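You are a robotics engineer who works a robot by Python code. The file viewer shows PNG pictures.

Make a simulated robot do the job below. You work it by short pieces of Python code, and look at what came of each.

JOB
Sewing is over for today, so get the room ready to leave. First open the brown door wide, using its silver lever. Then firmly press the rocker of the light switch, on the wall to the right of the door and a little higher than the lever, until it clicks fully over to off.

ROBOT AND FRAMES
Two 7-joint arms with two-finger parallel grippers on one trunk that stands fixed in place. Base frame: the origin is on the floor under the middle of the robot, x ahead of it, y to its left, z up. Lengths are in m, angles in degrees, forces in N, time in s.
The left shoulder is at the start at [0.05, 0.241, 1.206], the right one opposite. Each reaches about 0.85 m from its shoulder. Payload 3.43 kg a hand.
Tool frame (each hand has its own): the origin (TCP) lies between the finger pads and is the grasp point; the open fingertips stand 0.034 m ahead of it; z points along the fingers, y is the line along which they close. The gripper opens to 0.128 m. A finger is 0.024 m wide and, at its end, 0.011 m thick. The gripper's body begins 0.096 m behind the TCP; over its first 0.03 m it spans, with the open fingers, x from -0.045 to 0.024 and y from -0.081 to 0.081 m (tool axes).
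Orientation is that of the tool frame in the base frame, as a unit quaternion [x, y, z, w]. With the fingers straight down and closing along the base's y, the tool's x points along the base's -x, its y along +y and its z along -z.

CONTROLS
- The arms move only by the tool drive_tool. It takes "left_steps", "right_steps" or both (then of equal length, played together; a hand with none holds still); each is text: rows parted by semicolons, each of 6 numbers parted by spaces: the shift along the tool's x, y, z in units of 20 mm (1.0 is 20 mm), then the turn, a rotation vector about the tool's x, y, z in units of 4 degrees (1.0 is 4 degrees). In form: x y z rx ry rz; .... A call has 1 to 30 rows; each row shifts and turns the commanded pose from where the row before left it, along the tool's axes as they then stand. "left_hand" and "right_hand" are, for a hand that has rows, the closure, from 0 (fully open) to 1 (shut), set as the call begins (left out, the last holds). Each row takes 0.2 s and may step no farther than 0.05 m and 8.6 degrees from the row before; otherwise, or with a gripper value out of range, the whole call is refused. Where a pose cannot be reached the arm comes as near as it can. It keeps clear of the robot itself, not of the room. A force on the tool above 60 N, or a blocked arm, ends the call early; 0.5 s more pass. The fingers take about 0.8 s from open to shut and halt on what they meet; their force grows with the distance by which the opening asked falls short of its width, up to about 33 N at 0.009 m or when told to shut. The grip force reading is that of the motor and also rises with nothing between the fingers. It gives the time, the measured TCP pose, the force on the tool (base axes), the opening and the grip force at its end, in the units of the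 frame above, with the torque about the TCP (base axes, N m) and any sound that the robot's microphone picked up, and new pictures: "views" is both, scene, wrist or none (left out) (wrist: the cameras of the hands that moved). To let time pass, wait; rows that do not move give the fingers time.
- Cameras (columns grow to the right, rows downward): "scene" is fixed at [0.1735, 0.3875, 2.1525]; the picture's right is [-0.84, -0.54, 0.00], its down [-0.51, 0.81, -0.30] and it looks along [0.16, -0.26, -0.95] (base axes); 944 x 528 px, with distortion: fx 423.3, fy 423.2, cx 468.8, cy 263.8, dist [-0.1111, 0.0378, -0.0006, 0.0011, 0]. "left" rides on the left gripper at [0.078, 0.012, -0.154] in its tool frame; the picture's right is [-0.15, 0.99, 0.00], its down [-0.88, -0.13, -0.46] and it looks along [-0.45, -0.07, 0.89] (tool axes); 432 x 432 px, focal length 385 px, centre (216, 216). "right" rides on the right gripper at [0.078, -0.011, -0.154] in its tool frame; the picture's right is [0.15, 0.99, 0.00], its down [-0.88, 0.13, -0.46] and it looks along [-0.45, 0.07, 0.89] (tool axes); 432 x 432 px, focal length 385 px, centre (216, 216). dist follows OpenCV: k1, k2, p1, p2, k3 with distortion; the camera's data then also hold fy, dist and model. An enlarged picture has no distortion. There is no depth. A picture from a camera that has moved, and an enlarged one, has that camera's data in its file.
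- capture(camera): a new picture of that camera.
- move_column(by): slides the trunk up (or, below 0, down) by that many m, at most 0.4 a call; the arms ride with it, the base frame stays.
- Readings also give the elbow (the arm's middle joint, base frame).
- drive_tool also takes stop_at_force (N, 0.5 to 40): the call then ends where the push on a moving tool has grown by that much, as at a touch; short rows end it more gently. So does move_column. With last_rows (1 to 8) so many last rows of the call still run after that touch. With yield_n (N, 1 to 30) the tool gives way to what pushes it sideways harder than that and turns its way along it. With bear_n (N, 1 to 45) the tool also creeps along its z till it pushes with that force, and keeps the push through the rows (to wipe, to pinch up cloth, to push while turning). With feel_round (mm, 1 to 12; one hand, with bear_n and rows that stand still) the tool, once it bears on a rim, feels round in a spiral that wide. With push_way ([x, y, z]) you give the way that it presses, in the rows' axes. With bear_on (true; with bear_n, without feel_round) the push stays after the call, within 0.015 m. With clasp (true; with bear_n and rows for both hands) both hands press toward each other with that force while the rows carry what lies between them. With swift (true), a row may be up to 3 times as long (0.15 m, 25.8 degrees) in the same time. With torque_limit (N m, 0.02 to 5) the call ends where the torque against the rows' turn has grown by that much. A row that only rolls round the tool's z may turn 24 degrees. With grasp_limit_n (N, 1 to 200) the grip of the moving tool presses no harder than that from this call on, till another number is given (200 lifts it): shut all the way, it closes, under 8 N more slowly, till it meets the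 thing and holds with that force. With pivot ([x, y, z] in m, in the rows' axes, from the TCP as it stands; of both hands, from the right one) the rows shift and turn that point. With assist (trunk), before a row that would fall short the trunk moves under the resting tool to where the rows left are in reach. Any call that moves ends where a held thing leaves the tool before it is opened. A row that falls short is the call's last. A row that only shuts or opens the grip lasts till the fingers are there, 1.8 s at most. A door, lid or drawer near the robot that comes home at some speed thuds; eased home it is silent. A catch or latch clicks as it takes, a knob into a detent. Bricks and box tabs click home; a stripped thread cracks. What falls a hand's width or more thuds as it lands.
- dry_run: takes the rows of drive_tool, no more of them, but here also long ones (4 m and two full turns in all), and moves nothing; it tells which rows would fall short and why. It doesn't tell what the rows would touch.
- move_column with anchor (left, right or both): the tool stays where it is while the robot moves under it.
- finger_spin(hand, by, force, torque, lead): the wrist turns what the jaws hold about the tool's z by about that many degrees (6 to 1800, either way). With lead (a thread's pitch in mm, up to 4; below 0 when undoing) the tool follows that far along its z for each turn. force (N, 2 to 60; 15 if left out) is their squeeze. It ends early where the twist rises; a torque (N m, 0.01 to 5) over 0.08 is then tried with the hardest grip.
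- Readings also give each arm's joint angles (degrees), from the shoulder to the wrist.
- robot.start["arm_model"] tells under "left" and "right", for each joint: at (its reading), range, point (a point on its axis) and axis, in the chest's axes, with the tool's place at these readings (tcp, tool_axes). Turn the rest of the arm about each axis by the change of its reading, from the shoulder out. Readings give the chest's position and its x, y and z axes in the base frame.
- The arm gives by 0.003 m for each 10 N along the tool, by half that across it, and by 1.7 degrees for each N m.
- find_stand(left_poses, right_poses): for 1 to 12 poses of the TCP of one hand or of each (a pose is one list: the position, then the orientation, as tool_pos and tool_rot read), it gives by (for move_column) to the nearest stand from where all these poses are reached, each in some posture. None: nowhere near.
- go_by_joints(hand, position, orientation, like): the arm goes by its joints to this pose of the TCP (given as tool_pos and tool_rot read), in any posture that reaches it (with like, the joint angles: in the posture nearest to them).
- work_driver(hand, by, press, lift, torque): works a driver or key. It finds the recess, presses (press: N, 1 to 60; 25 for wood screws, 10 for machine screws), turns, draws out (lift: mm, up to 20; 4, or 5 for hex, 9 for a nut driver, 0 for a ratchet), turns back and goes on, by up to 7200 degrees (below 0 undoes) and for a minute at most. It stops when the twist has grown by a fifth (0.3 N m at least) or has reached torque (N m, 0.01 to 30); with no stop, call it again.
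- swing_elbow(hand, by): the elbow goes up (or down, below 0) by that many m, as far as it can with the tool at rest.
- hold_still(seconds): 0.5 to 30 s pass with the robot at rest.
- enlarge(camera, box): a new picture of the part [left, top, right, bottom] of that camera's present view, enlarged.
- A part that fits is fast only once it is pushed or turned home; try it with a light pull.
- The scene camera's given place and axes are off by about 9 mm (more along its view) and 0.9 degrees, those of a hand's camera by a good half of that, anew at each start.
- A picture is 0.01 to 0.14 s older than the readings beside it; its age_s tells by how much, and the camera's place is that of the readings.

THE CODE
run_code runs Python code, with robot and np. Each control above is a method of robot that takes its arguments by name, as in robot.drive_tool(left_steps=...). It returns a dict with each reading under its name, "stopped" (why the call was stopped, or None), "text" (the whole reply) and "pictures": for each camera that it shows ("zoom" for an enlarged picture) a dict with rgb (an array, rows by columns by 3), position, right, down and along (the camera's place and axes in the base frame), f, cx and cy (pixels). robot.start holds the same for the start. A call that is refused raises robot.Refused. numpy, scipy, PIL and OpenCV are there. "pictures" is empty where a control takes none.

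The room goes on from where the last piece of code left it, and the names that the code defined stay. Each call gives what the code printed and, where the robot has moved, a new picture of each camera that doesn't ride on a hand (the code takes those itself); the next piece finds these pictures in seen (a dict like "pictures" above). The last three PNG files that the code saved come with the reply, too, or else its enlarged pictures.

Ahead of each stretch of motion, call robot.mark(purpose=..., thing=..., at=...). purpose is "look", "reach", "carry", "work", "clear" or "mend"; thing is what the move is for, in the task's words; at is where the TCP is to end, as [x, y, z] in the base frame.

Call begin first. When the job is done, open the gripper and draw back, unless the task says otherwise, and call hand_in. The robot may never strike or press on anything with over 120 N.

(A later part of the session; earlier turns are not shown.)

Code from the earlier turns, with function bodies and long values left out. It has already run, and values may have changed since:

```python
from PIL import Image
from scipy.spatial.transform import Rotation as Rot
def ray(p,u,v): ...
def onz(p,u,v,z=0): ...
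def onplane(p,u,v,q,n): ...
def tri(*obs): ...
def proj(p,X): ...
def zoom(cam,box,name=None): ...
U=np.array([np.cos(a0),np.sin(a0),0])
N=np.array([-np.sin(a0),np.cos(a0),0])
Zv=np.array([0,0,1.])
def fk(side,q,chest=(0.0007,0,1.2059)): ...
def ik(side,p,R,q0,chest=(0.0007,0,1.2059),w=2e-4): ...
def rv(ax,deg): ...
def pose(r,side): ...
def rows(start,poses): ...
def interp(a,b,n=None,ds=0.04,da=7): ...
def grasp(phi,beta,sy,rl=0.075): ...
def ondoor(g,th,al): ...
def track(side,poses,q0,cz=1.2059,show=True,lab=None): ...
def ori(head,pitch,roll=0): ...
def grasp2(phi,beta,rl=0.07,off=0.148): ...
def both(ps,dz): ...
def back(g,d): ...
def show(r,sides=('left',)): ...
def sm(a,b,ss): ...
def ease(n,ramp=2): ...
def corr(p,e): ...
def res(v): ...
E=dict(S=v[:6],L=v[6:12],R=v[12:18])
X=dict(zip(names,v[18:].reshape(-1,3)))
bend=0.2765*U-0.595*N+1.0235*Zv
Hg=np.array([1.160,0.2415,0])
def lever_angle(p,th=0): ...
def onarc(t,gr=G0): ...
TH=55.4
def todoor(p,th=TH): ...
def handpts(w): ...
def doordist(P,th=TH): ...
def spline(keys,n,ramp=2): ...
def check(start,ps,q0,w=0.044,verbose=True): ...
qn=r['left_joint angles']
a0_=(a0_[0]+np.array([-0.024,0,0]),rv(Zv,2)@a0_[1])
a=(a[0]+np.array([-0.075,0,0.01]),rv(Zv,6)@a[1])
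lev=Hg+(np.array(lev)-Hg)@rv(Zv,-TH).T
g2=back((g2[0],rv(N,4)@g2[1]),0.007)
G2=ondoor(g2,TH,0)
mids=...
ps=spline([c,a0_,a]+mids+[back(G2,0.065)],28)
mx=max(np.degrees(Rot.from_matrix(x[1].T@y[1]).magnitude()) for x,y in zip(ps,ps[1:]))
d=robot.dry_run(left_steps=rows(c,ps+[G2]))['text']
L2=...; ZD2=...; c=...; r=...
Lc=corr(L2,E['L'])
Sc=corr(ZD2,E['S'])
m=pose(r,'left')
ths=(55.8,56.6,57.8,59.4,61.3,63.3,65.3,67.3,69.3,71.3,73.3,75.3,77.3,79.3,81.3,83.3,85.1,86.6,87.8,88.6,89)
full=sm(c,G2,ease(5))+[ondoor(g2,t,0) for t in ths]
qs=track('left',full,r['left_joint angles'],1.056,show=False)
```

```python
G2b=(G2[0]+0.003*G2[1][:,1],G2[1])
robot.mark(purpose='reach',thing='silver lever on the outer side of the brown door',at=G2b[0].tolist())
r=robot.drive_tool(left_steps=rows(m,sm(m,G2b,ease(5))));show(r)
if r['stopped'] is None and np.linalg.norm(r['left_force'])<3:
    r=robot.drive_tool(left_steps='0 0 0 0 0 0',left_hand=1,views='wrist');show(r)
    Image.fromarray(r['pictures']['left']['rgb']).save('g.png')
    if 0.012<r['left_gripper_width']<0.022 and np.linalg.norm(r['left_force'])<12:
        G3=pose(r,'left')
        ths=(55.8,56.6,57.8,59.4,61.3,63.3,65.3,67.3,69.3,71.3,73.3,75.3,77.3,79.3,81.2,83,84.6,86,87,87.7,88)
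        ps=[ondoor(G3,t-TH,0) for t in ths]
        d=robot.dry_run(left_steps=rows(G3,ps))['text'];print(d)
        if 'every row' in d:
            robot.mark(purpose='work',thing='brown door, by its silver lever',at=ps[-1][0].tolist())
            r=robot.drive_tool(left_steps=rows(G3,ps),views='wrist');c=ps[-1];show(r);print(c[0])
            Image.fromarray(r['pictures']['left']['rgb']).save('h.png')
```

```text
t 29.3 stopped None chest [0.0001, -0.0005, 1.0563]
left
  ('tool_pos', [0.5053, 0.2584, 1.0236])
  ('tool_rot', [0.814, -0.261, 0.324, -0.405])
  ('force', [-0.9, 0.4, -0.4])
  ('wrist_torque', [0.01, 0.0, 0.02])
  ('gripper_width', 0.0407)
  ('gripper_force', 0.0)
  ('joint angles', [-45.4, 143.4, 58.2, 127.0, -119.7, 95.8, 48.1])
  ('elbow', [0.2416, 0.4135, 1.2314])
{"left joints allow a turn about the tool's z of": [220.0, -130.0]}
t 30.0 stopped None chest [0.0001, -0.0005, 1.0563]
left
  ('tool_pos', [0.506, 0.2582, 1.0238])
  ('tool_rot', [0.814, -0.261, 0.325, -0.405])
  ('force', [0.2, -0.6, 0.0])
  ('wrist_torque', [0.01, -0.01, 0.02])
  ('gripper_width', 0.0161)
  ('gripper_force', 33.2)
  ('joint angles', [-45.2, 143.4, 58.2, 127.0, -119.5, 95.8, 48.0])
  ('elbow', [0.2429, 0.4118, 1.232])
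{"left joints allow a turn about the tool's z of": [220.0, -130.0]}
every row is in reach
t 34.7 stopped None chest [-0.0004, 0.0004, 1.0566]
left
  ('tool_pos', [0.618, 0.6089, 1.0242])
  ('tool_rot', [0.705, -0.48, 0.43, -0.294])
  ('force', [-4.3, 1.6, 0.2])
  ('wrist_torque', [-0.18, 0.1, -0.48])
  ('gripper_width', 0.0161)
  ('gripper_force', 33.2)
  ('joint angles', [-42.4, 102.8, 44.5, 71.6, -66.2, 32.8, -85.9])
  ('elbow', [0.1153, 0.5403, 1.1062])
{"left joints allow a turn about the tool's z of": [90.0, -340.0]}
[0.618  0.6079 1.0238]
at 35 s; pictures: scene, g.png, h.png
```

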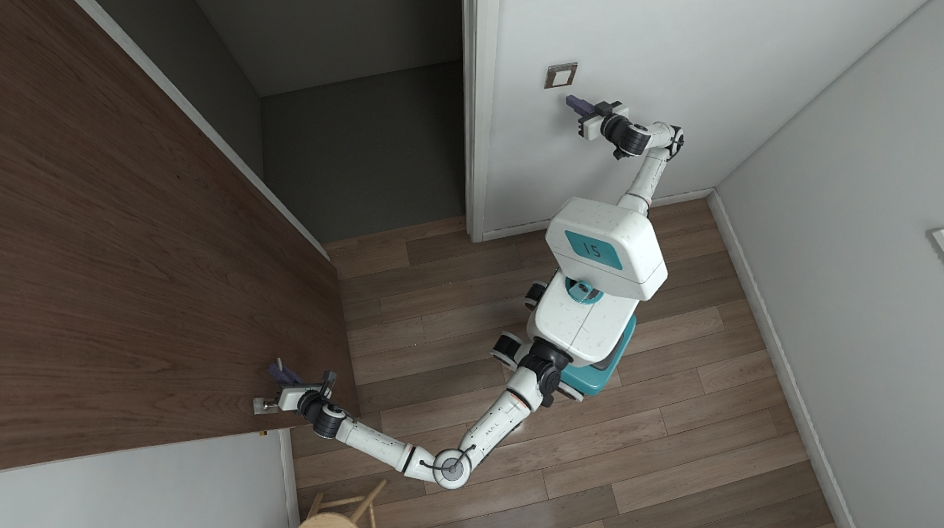

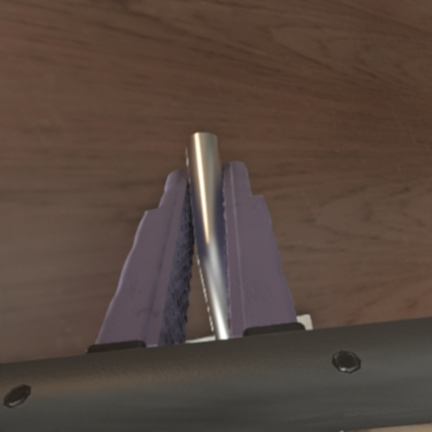

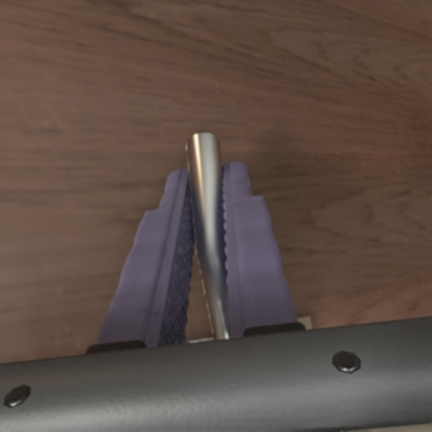

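```python
m=pose(r,'left')
k1=back(m,0.06);k2=back(m,0.14);k2=(k2[0]+np.array([-0.02,-0.07,0]),k2[1])
ps=spline([m,k1,k2],8)
d=robot.dry_run(left_steps=rows(m,ps))['text'];print(d)
if 'every row' in d:
    robot.mark(purpose='clear',thing='silver lever of the brown door',at=k2[0].tolist())
    r=robot.drive_tool(left_steps='0 0 0 0 0 0',left_hand=0.68)
    r=robot.drive_tool(left_steps=rows(m,ps));show(r,('left','right'))
ZW2=zoom('scene',[525,52,605,100],'a.png');Sc=corr(ZW2,E['S'])
for k,uv,n_ in[('rTL',(381,247),-0.632),('rTR',(531,219),-0.632),('rBL',(337,369),-0.638),('rBR',(481,343),-0.638),('scrL',(319,295),-0.6414),('scrR',(532,257),-0.6414)]:
    q=onplane(Sc,*uv,n_*N,N);print(k,q,q@U)
mr=pose(r,'right')
CP=-0.0455*U-0.6335*N+1.211*Zv
for head,pitch in[(-28,25),(-35,25),(-38,22),(-40,20),(-35,18),(-42,25)]:
    R=ori(head,pitch);p=CP-R@np.array([-0.010,-0.005,0.034])
    print(head,pitch,robot.dry_run(right_steps=rows(mr,sm(mr,(p+0.015*N,R),ease(5))+[(p-0.012*N,R),(p+0.02*N,R)]))['text'][:150])
```

```text
every row is in reach
t 37.4 stopped None chest [0.0008, -0.0005, 1.0546]
left
  ('tool_pos', [0.476, 0.5391, 1.0872])
  ('tool_rot', [0.707, -0.477, 0.429, -0.297])
  ('force', [0.3, 0.9, -0.4])
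  ('wrist_torque', [0.02, 0.0, 0.02])
  ('gripper_width', 0.0409)
  ('gripper_force', 0.0)
  ('joint angles', [-24.5, 76.8, 63.6, 107.7, -99.0, 67.6, -61.9])
  ('elbow', [0.0345, 0.5469, 1.003])
right
  ('tool_pos', [0.3388, -0.4314, 1.1892])
  ('tool_rot', [0.205, 0.818, -0.132, 0.521])
  ('force', [-0.7, -0.1, 0.4])
  ('wrist_torque', [-0.01, 0.03, 0.01])
  ('gripper_width', 0.0004)
  ('gripper_force', 23.0)
  ('joint angles', [154.2, 85.3, -87.4, 135.2, -103.8, 112.1, -121.2])
  ('elbow', [0.0705, -0.5493, 1.0993])
{"left joints allow a turn about the tool's z of": [110.0, -230.0]}
rTL [ 0.426  -0.4675  1.2188] -0.023862668697780885
rTR [ 0.3955 -0.4974  1.2196] -0.06656122359059789
rBL [ 0.4303 -0.4716  1.1652] -0.023674376310888385
rBR [ 0.3997 -0.5018  1.1656] -0.06662262013279517
scrL [ 0.4397 -0.4672  1.1928] -0.013845534879650427
scrR [ 0.3953 -0.5108  1.1933] -0.07607575487416057
-28 25 every row is in reach
-35 25 every row is in reach
-38 22 every row is in reach
-40 20 every row is in reach
-35 18 every row is in reach
-42 25 every row is in reach
at 37 s; pictures: scene, a.png
```

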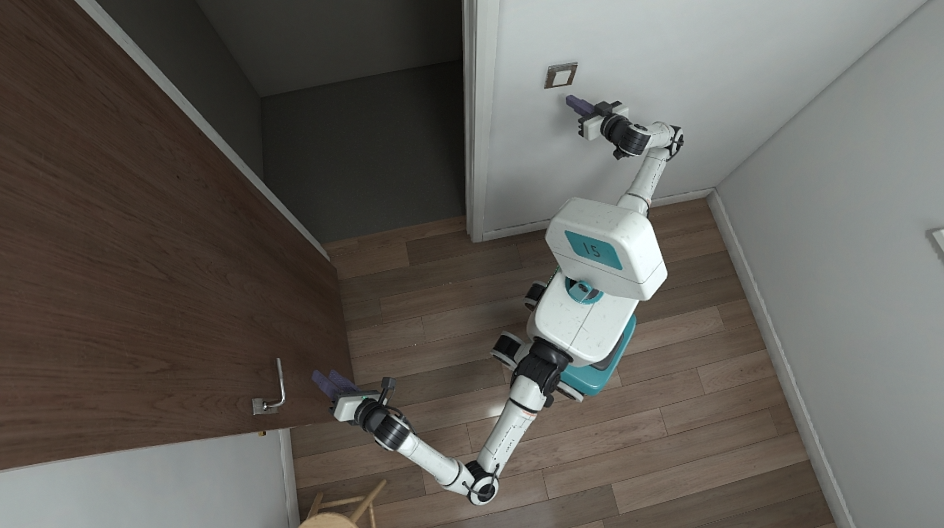

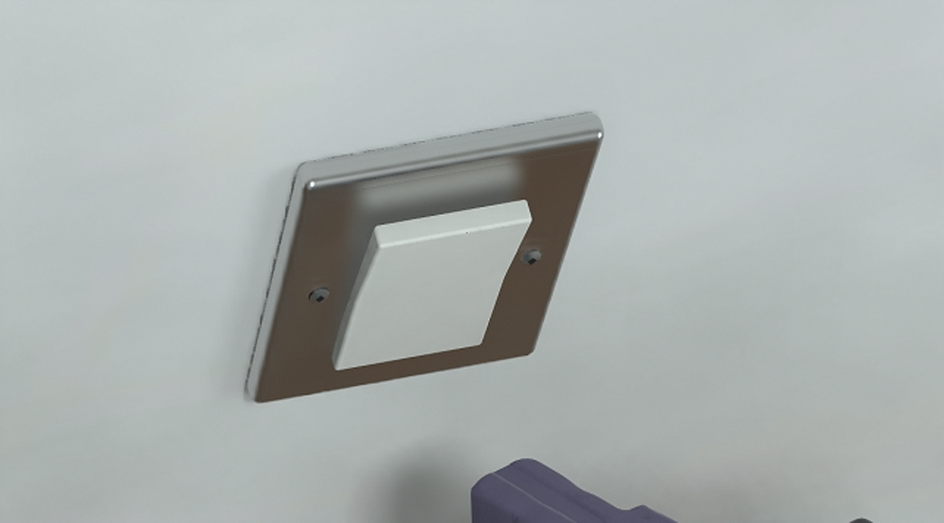

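```python
RP=ori(-38,23);pc=CP-RP@np.array([-0.010,-0.004,0.034]);tg=(pc+0.013*N,RP)
robot.mark(purpose='reach',thing='rocker of the light switch',at=tg[0].tolist())
r=robot.drive_tool(right_steps=rows(mr,sm(mr,tg,ease(5))),views='wrist');show(r,('right',));print(tg[0])
mr=pose(r,'right')
ZW3=zoom('scene',[525,52,605,100],'a.png');R3=r['pictures']['right']
Image.fromarray(R3['rgb']).resize((864,864),Image.LANCZOS).save('h.png')
tip=mr[0]+mr[1]@np.array([-0.011,0,0.034]);print('tip',tip@U,tip@N,tip[2],proj(corr(ZW3,E['S']),tip))
for k in('screw','rTR','rBR','sBR','sBL','sTR'):print(k,2*proj(corr(R3,E['R']),X[k]))
```

```text
t 38.7 stopped None chest [0.0009, -0.0005, 1.0546]
right
  ('tool_pos', [0.3782, -0.4501, 1.2157])
  ('tool_rot', [0.269, 0.79, -0.179, 0.521])
  ('force', [-0.8, 0.3, -0.3])
  ('wrist_torque', [0.02, 0.04, 0.0])
  ('gripper_width', 0.0004)
  ('gripper_force', 23.5)
  ('joint angles', [149.2, 76.2, -91.1, 127.2, -115.3, 113.8, -116.5])
  ('elbow', [0.0969, -0.5387, 1.135])
{"right joints allow a turn about the tool's z of": [290.0, -50.0]}
[ 0.3772 -0.4496  1.2151]
tip -0.0409084320476372 -0.6213773527231197 1.212452830911362 [446.2915 284.6556]
screw [307.6066 321.9251]
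rTR [328.515  419.9853]
rBR [350.7789 231.5246]
sBR [288.7996 174.6418]
sBL [558.0406 224.8841]
sTR [255.6022 455.9377]
at 39 s; pictures: scene, a.png, h.png
```

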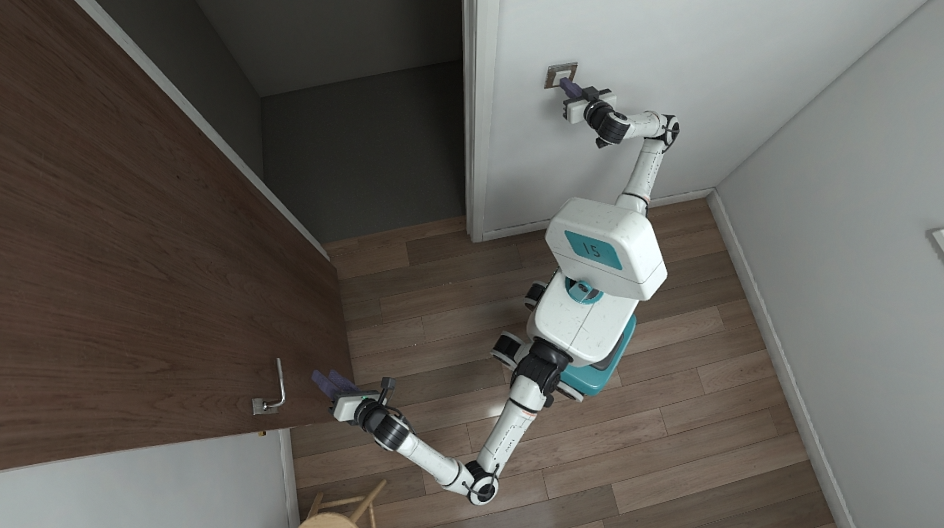

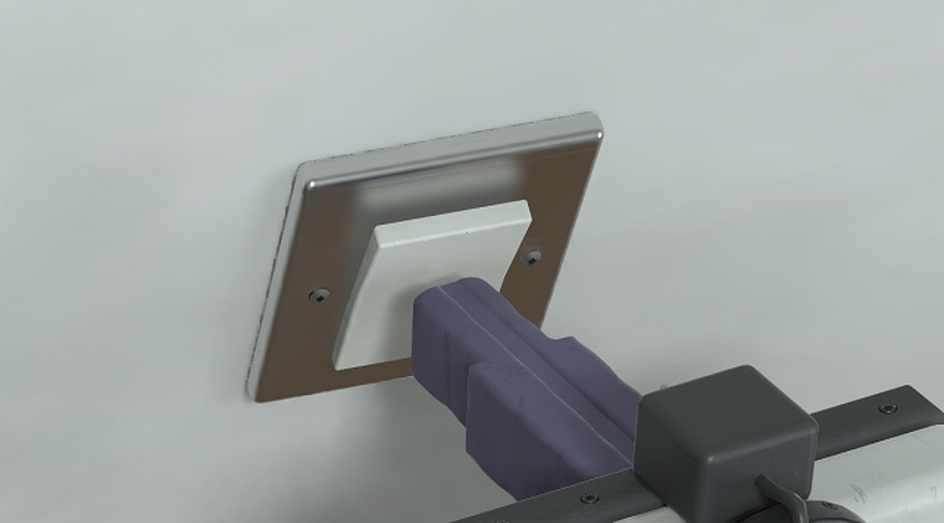

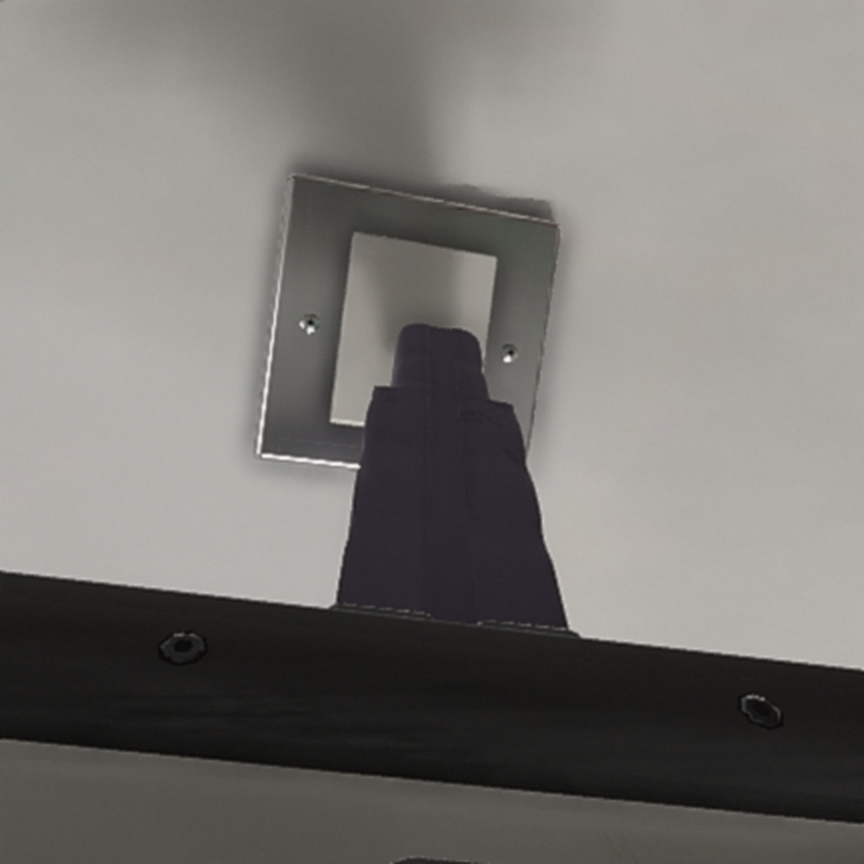

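```python
ds=np.cumsum([0.003,0.004,0.003,0.002,0.002,0.002,0.0015,0.0015,0.0015,0.0015,0.0015,0.0015,0.0015])
ps=[(mr[0]-d*N,mr[1]) for d in ds]
robot.mark(purpose='work',thing='rocker of the light switch',at=(mr[0]-0.019*N).tolist())
r=robot.drive_tool(right_steps=rows(mr,ps),stop_at_force=14,views='wrist');show(r,('right',))
m2=pose(r,'right');print('went',(mr[0]-m2[0])@N,m2[0][2]-mr[0][2])
_=zoom('scene',[525,52,605,100],'a.png')
Image.fromarray(r['pictures']['right']['rgb']).resize((864,864),Image.LANCZOS).save('h.png')
```

```text
t 41.1 stopped stopped in row 10 (right hand): the force on the tool changed by as much as was asked; the commanded pose now lies on the row's line, as far along as the tool got chest [0.0004, -0.0003, 1.0547]
right
  ('tool_pos', [0.388, -0.4609, 1.2144])
  ('tool_rot', [0.27, 0.789, -0.179, 0.522])
  ('force', [-2.6, 1.1, 1.7])
  ('wrist_torque', [-0.04, 0.0, -0.09])
  ('gripper_width', 0.0004)
  ('gripper_force', 23.2)
  ('joint angles', [147.9, 77.2, -91.4, 125.7, -117.4, 111.7, -118.5])
  ('elbow', [0.0954, -0.5394, 1.1302])
{"right joints allow a turn about the tool's z of": [290.0, -50.0], 'heard': 'click', 'stopped in row 10 (right hand)': "the force on the tool changed by as much as was asked; the commanded pose now lies on the row's line, as far along as the tool got"}
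went 0.014572015641003704 -0.0013000000000000789
at 41 s; pictures: scene, a.png, h.png
```

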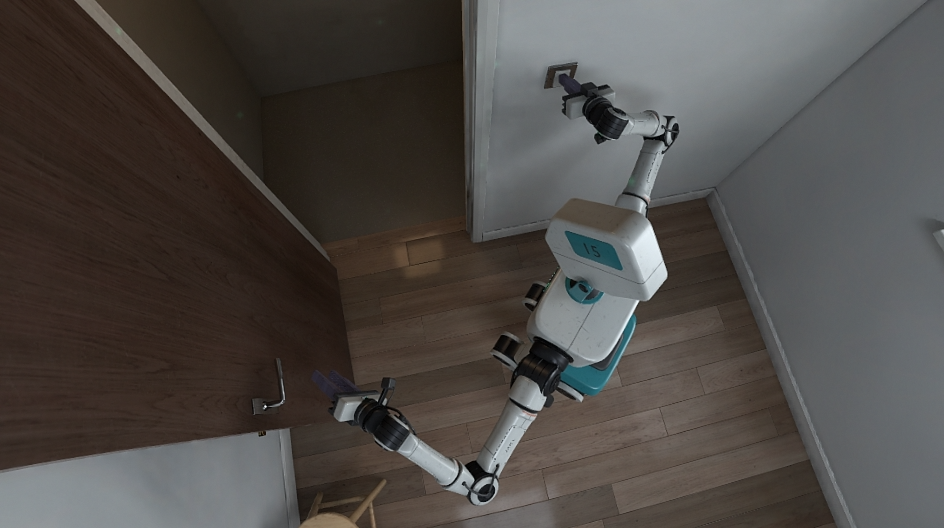

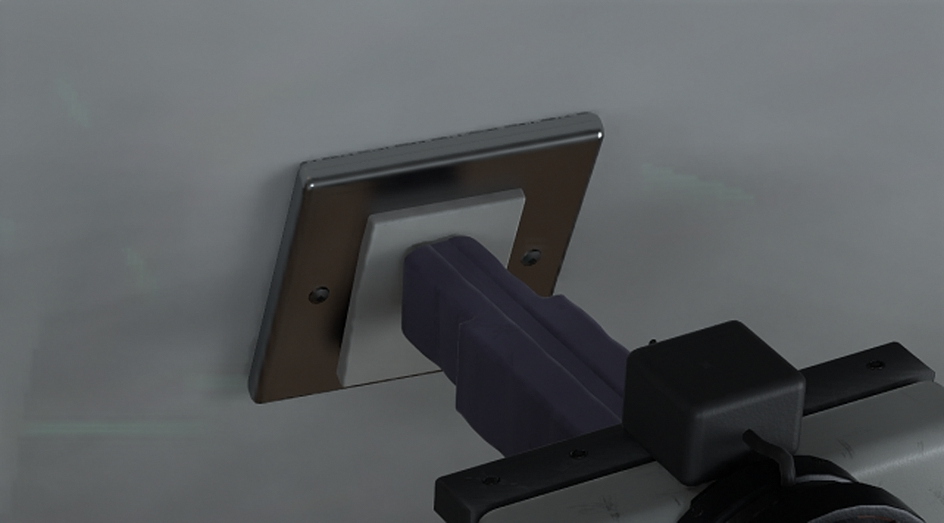

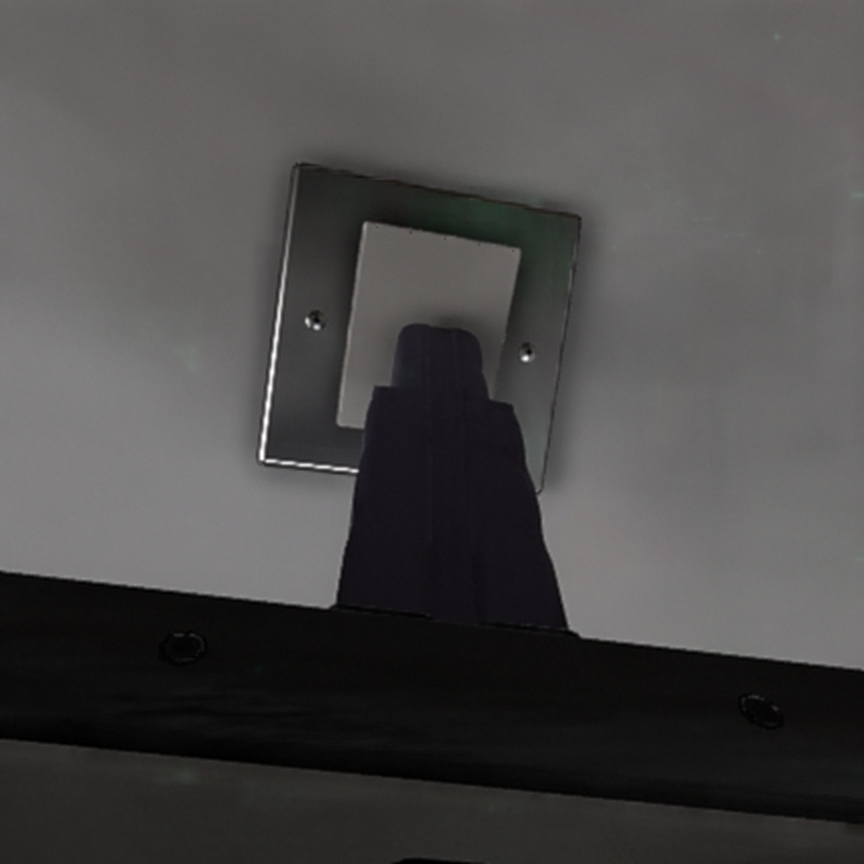

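```python
k1=(m2[0]+0.03*N,m2[1]);k2=(m2[0]+0.125*N+0.04*U,ori(-28,52))
p1=sm(m2,k1,[0.4,1]);p2=sm(k1,k2,ease(7,1))
d=robot.dry_run(right_steps=rows(m2,p1+p2))['text'];print(d)
if 'every row' in d:
    robot.mark(purpose='clear',thing='rocker of the light switch',at=k2[0].tolist())
    r=robot.drive_tool(right_steps=rows(m2,p1));print(r.get('heard'))
    r=robot.drive_tool(right_steps=rows(k1,p2),right_hand=0,left_steps='; '.join(['0 0 0 0 0 0']*len(p2)),left_hand=0,views='wrist');show(r,('left','right'))
    ZW4=zoom('scene',[525,52,605,100],'a.png')
    ZF=zoom('scene',[230,250,470,470],'b.png')
```

```text
every row is in reach
None
t 43.6 stopped None chest [0.0002, 0.0004, 1.0545]
left
  ('tool_pos', [0.4763, 0.5392, 1.0871])
  ('tool_rot', [0.707, -0.478, 0.428, -0.297])
  ('force', [0.1, -0.3, -0.9])
  ('wrist_torque', [-0.02, -0.01, -0.03])
  ('gripper_width', 0.1279)
  ('gripper_force', 0.0)
  ('joint angles', [-24.6, 76.8, 63.6, 107.6, -98.8, 67.6, -62.0])
  ('elbow', [0.0358, 0.5456, 0.9991])
right
  ('tool_pos', [0.3382, -0.3596, 1.2117])
  ('tool_rot', [0.236, 0.9, -0.095, 0.354])
  ('force', [0.6, -0.3, 0.5])
  ('wrist_torque', [0.02, 0.02, 0.01])
  ('gripper_width', 0.1278)
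  ('gripper_force', 0.0)
  ('joint angles', [169.3, 61.0, -106.2, 114.4, -77.7, 115.3, -108.8])
  ('elbow', [0.0869, -0.5042, 1.2189])
{'right hand out of reach, approached as far as the arm can': 'row 6 (row 6: joint 1, 6 at its end (1 is at the shoulder); short by 0.009 m and 3.0 degrees)', "left joints allow a turn about the tool's z of": [110.0, -230.0], "right joints allow a turn about the tool's z of": [280.0, -60.0]}
at 44 s; pictures: scene, a.png, b.png
```

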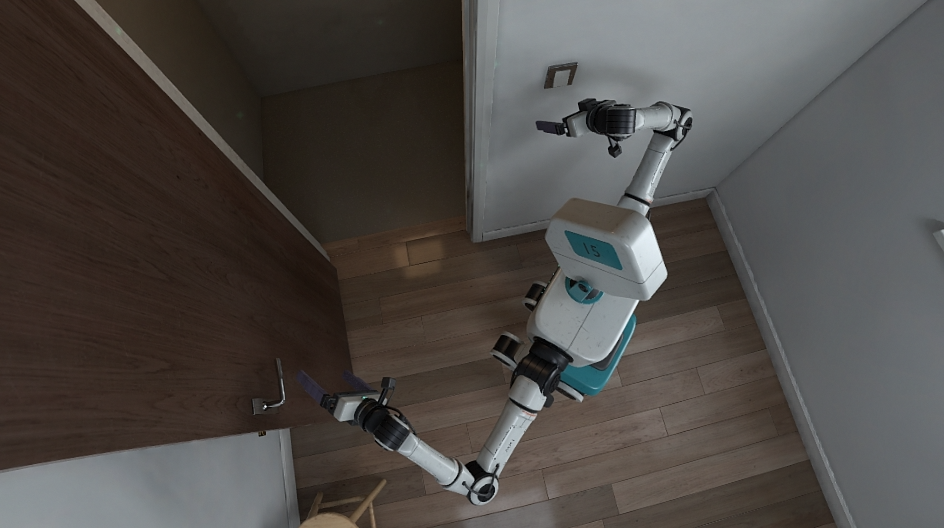

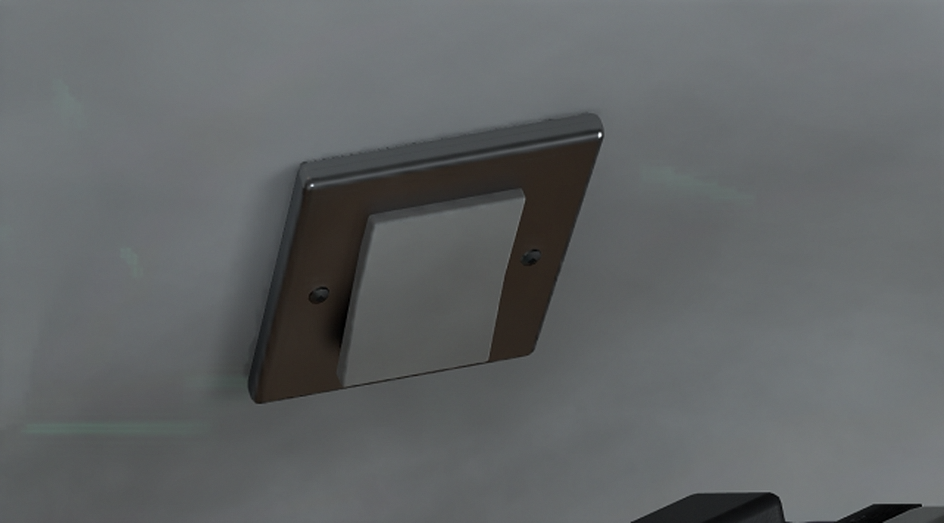

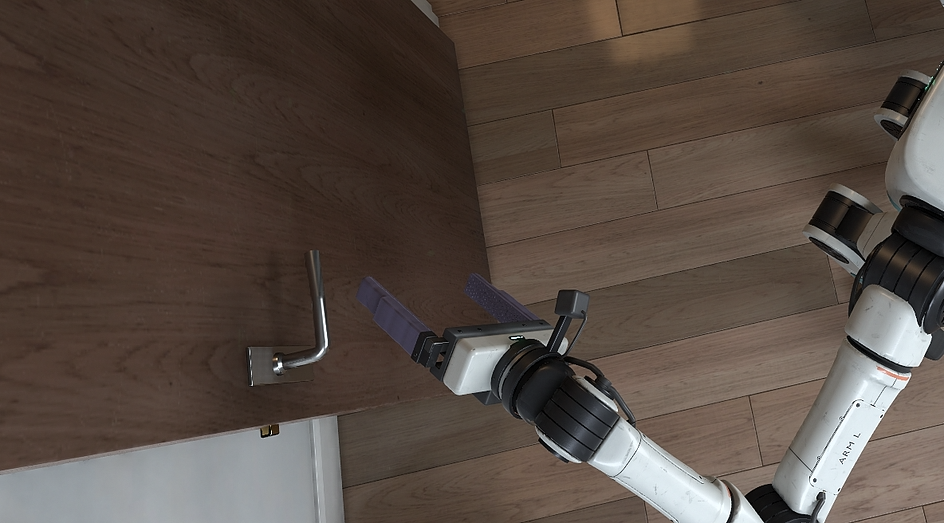

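Request:
hand_in()

```text
Handed in.
```

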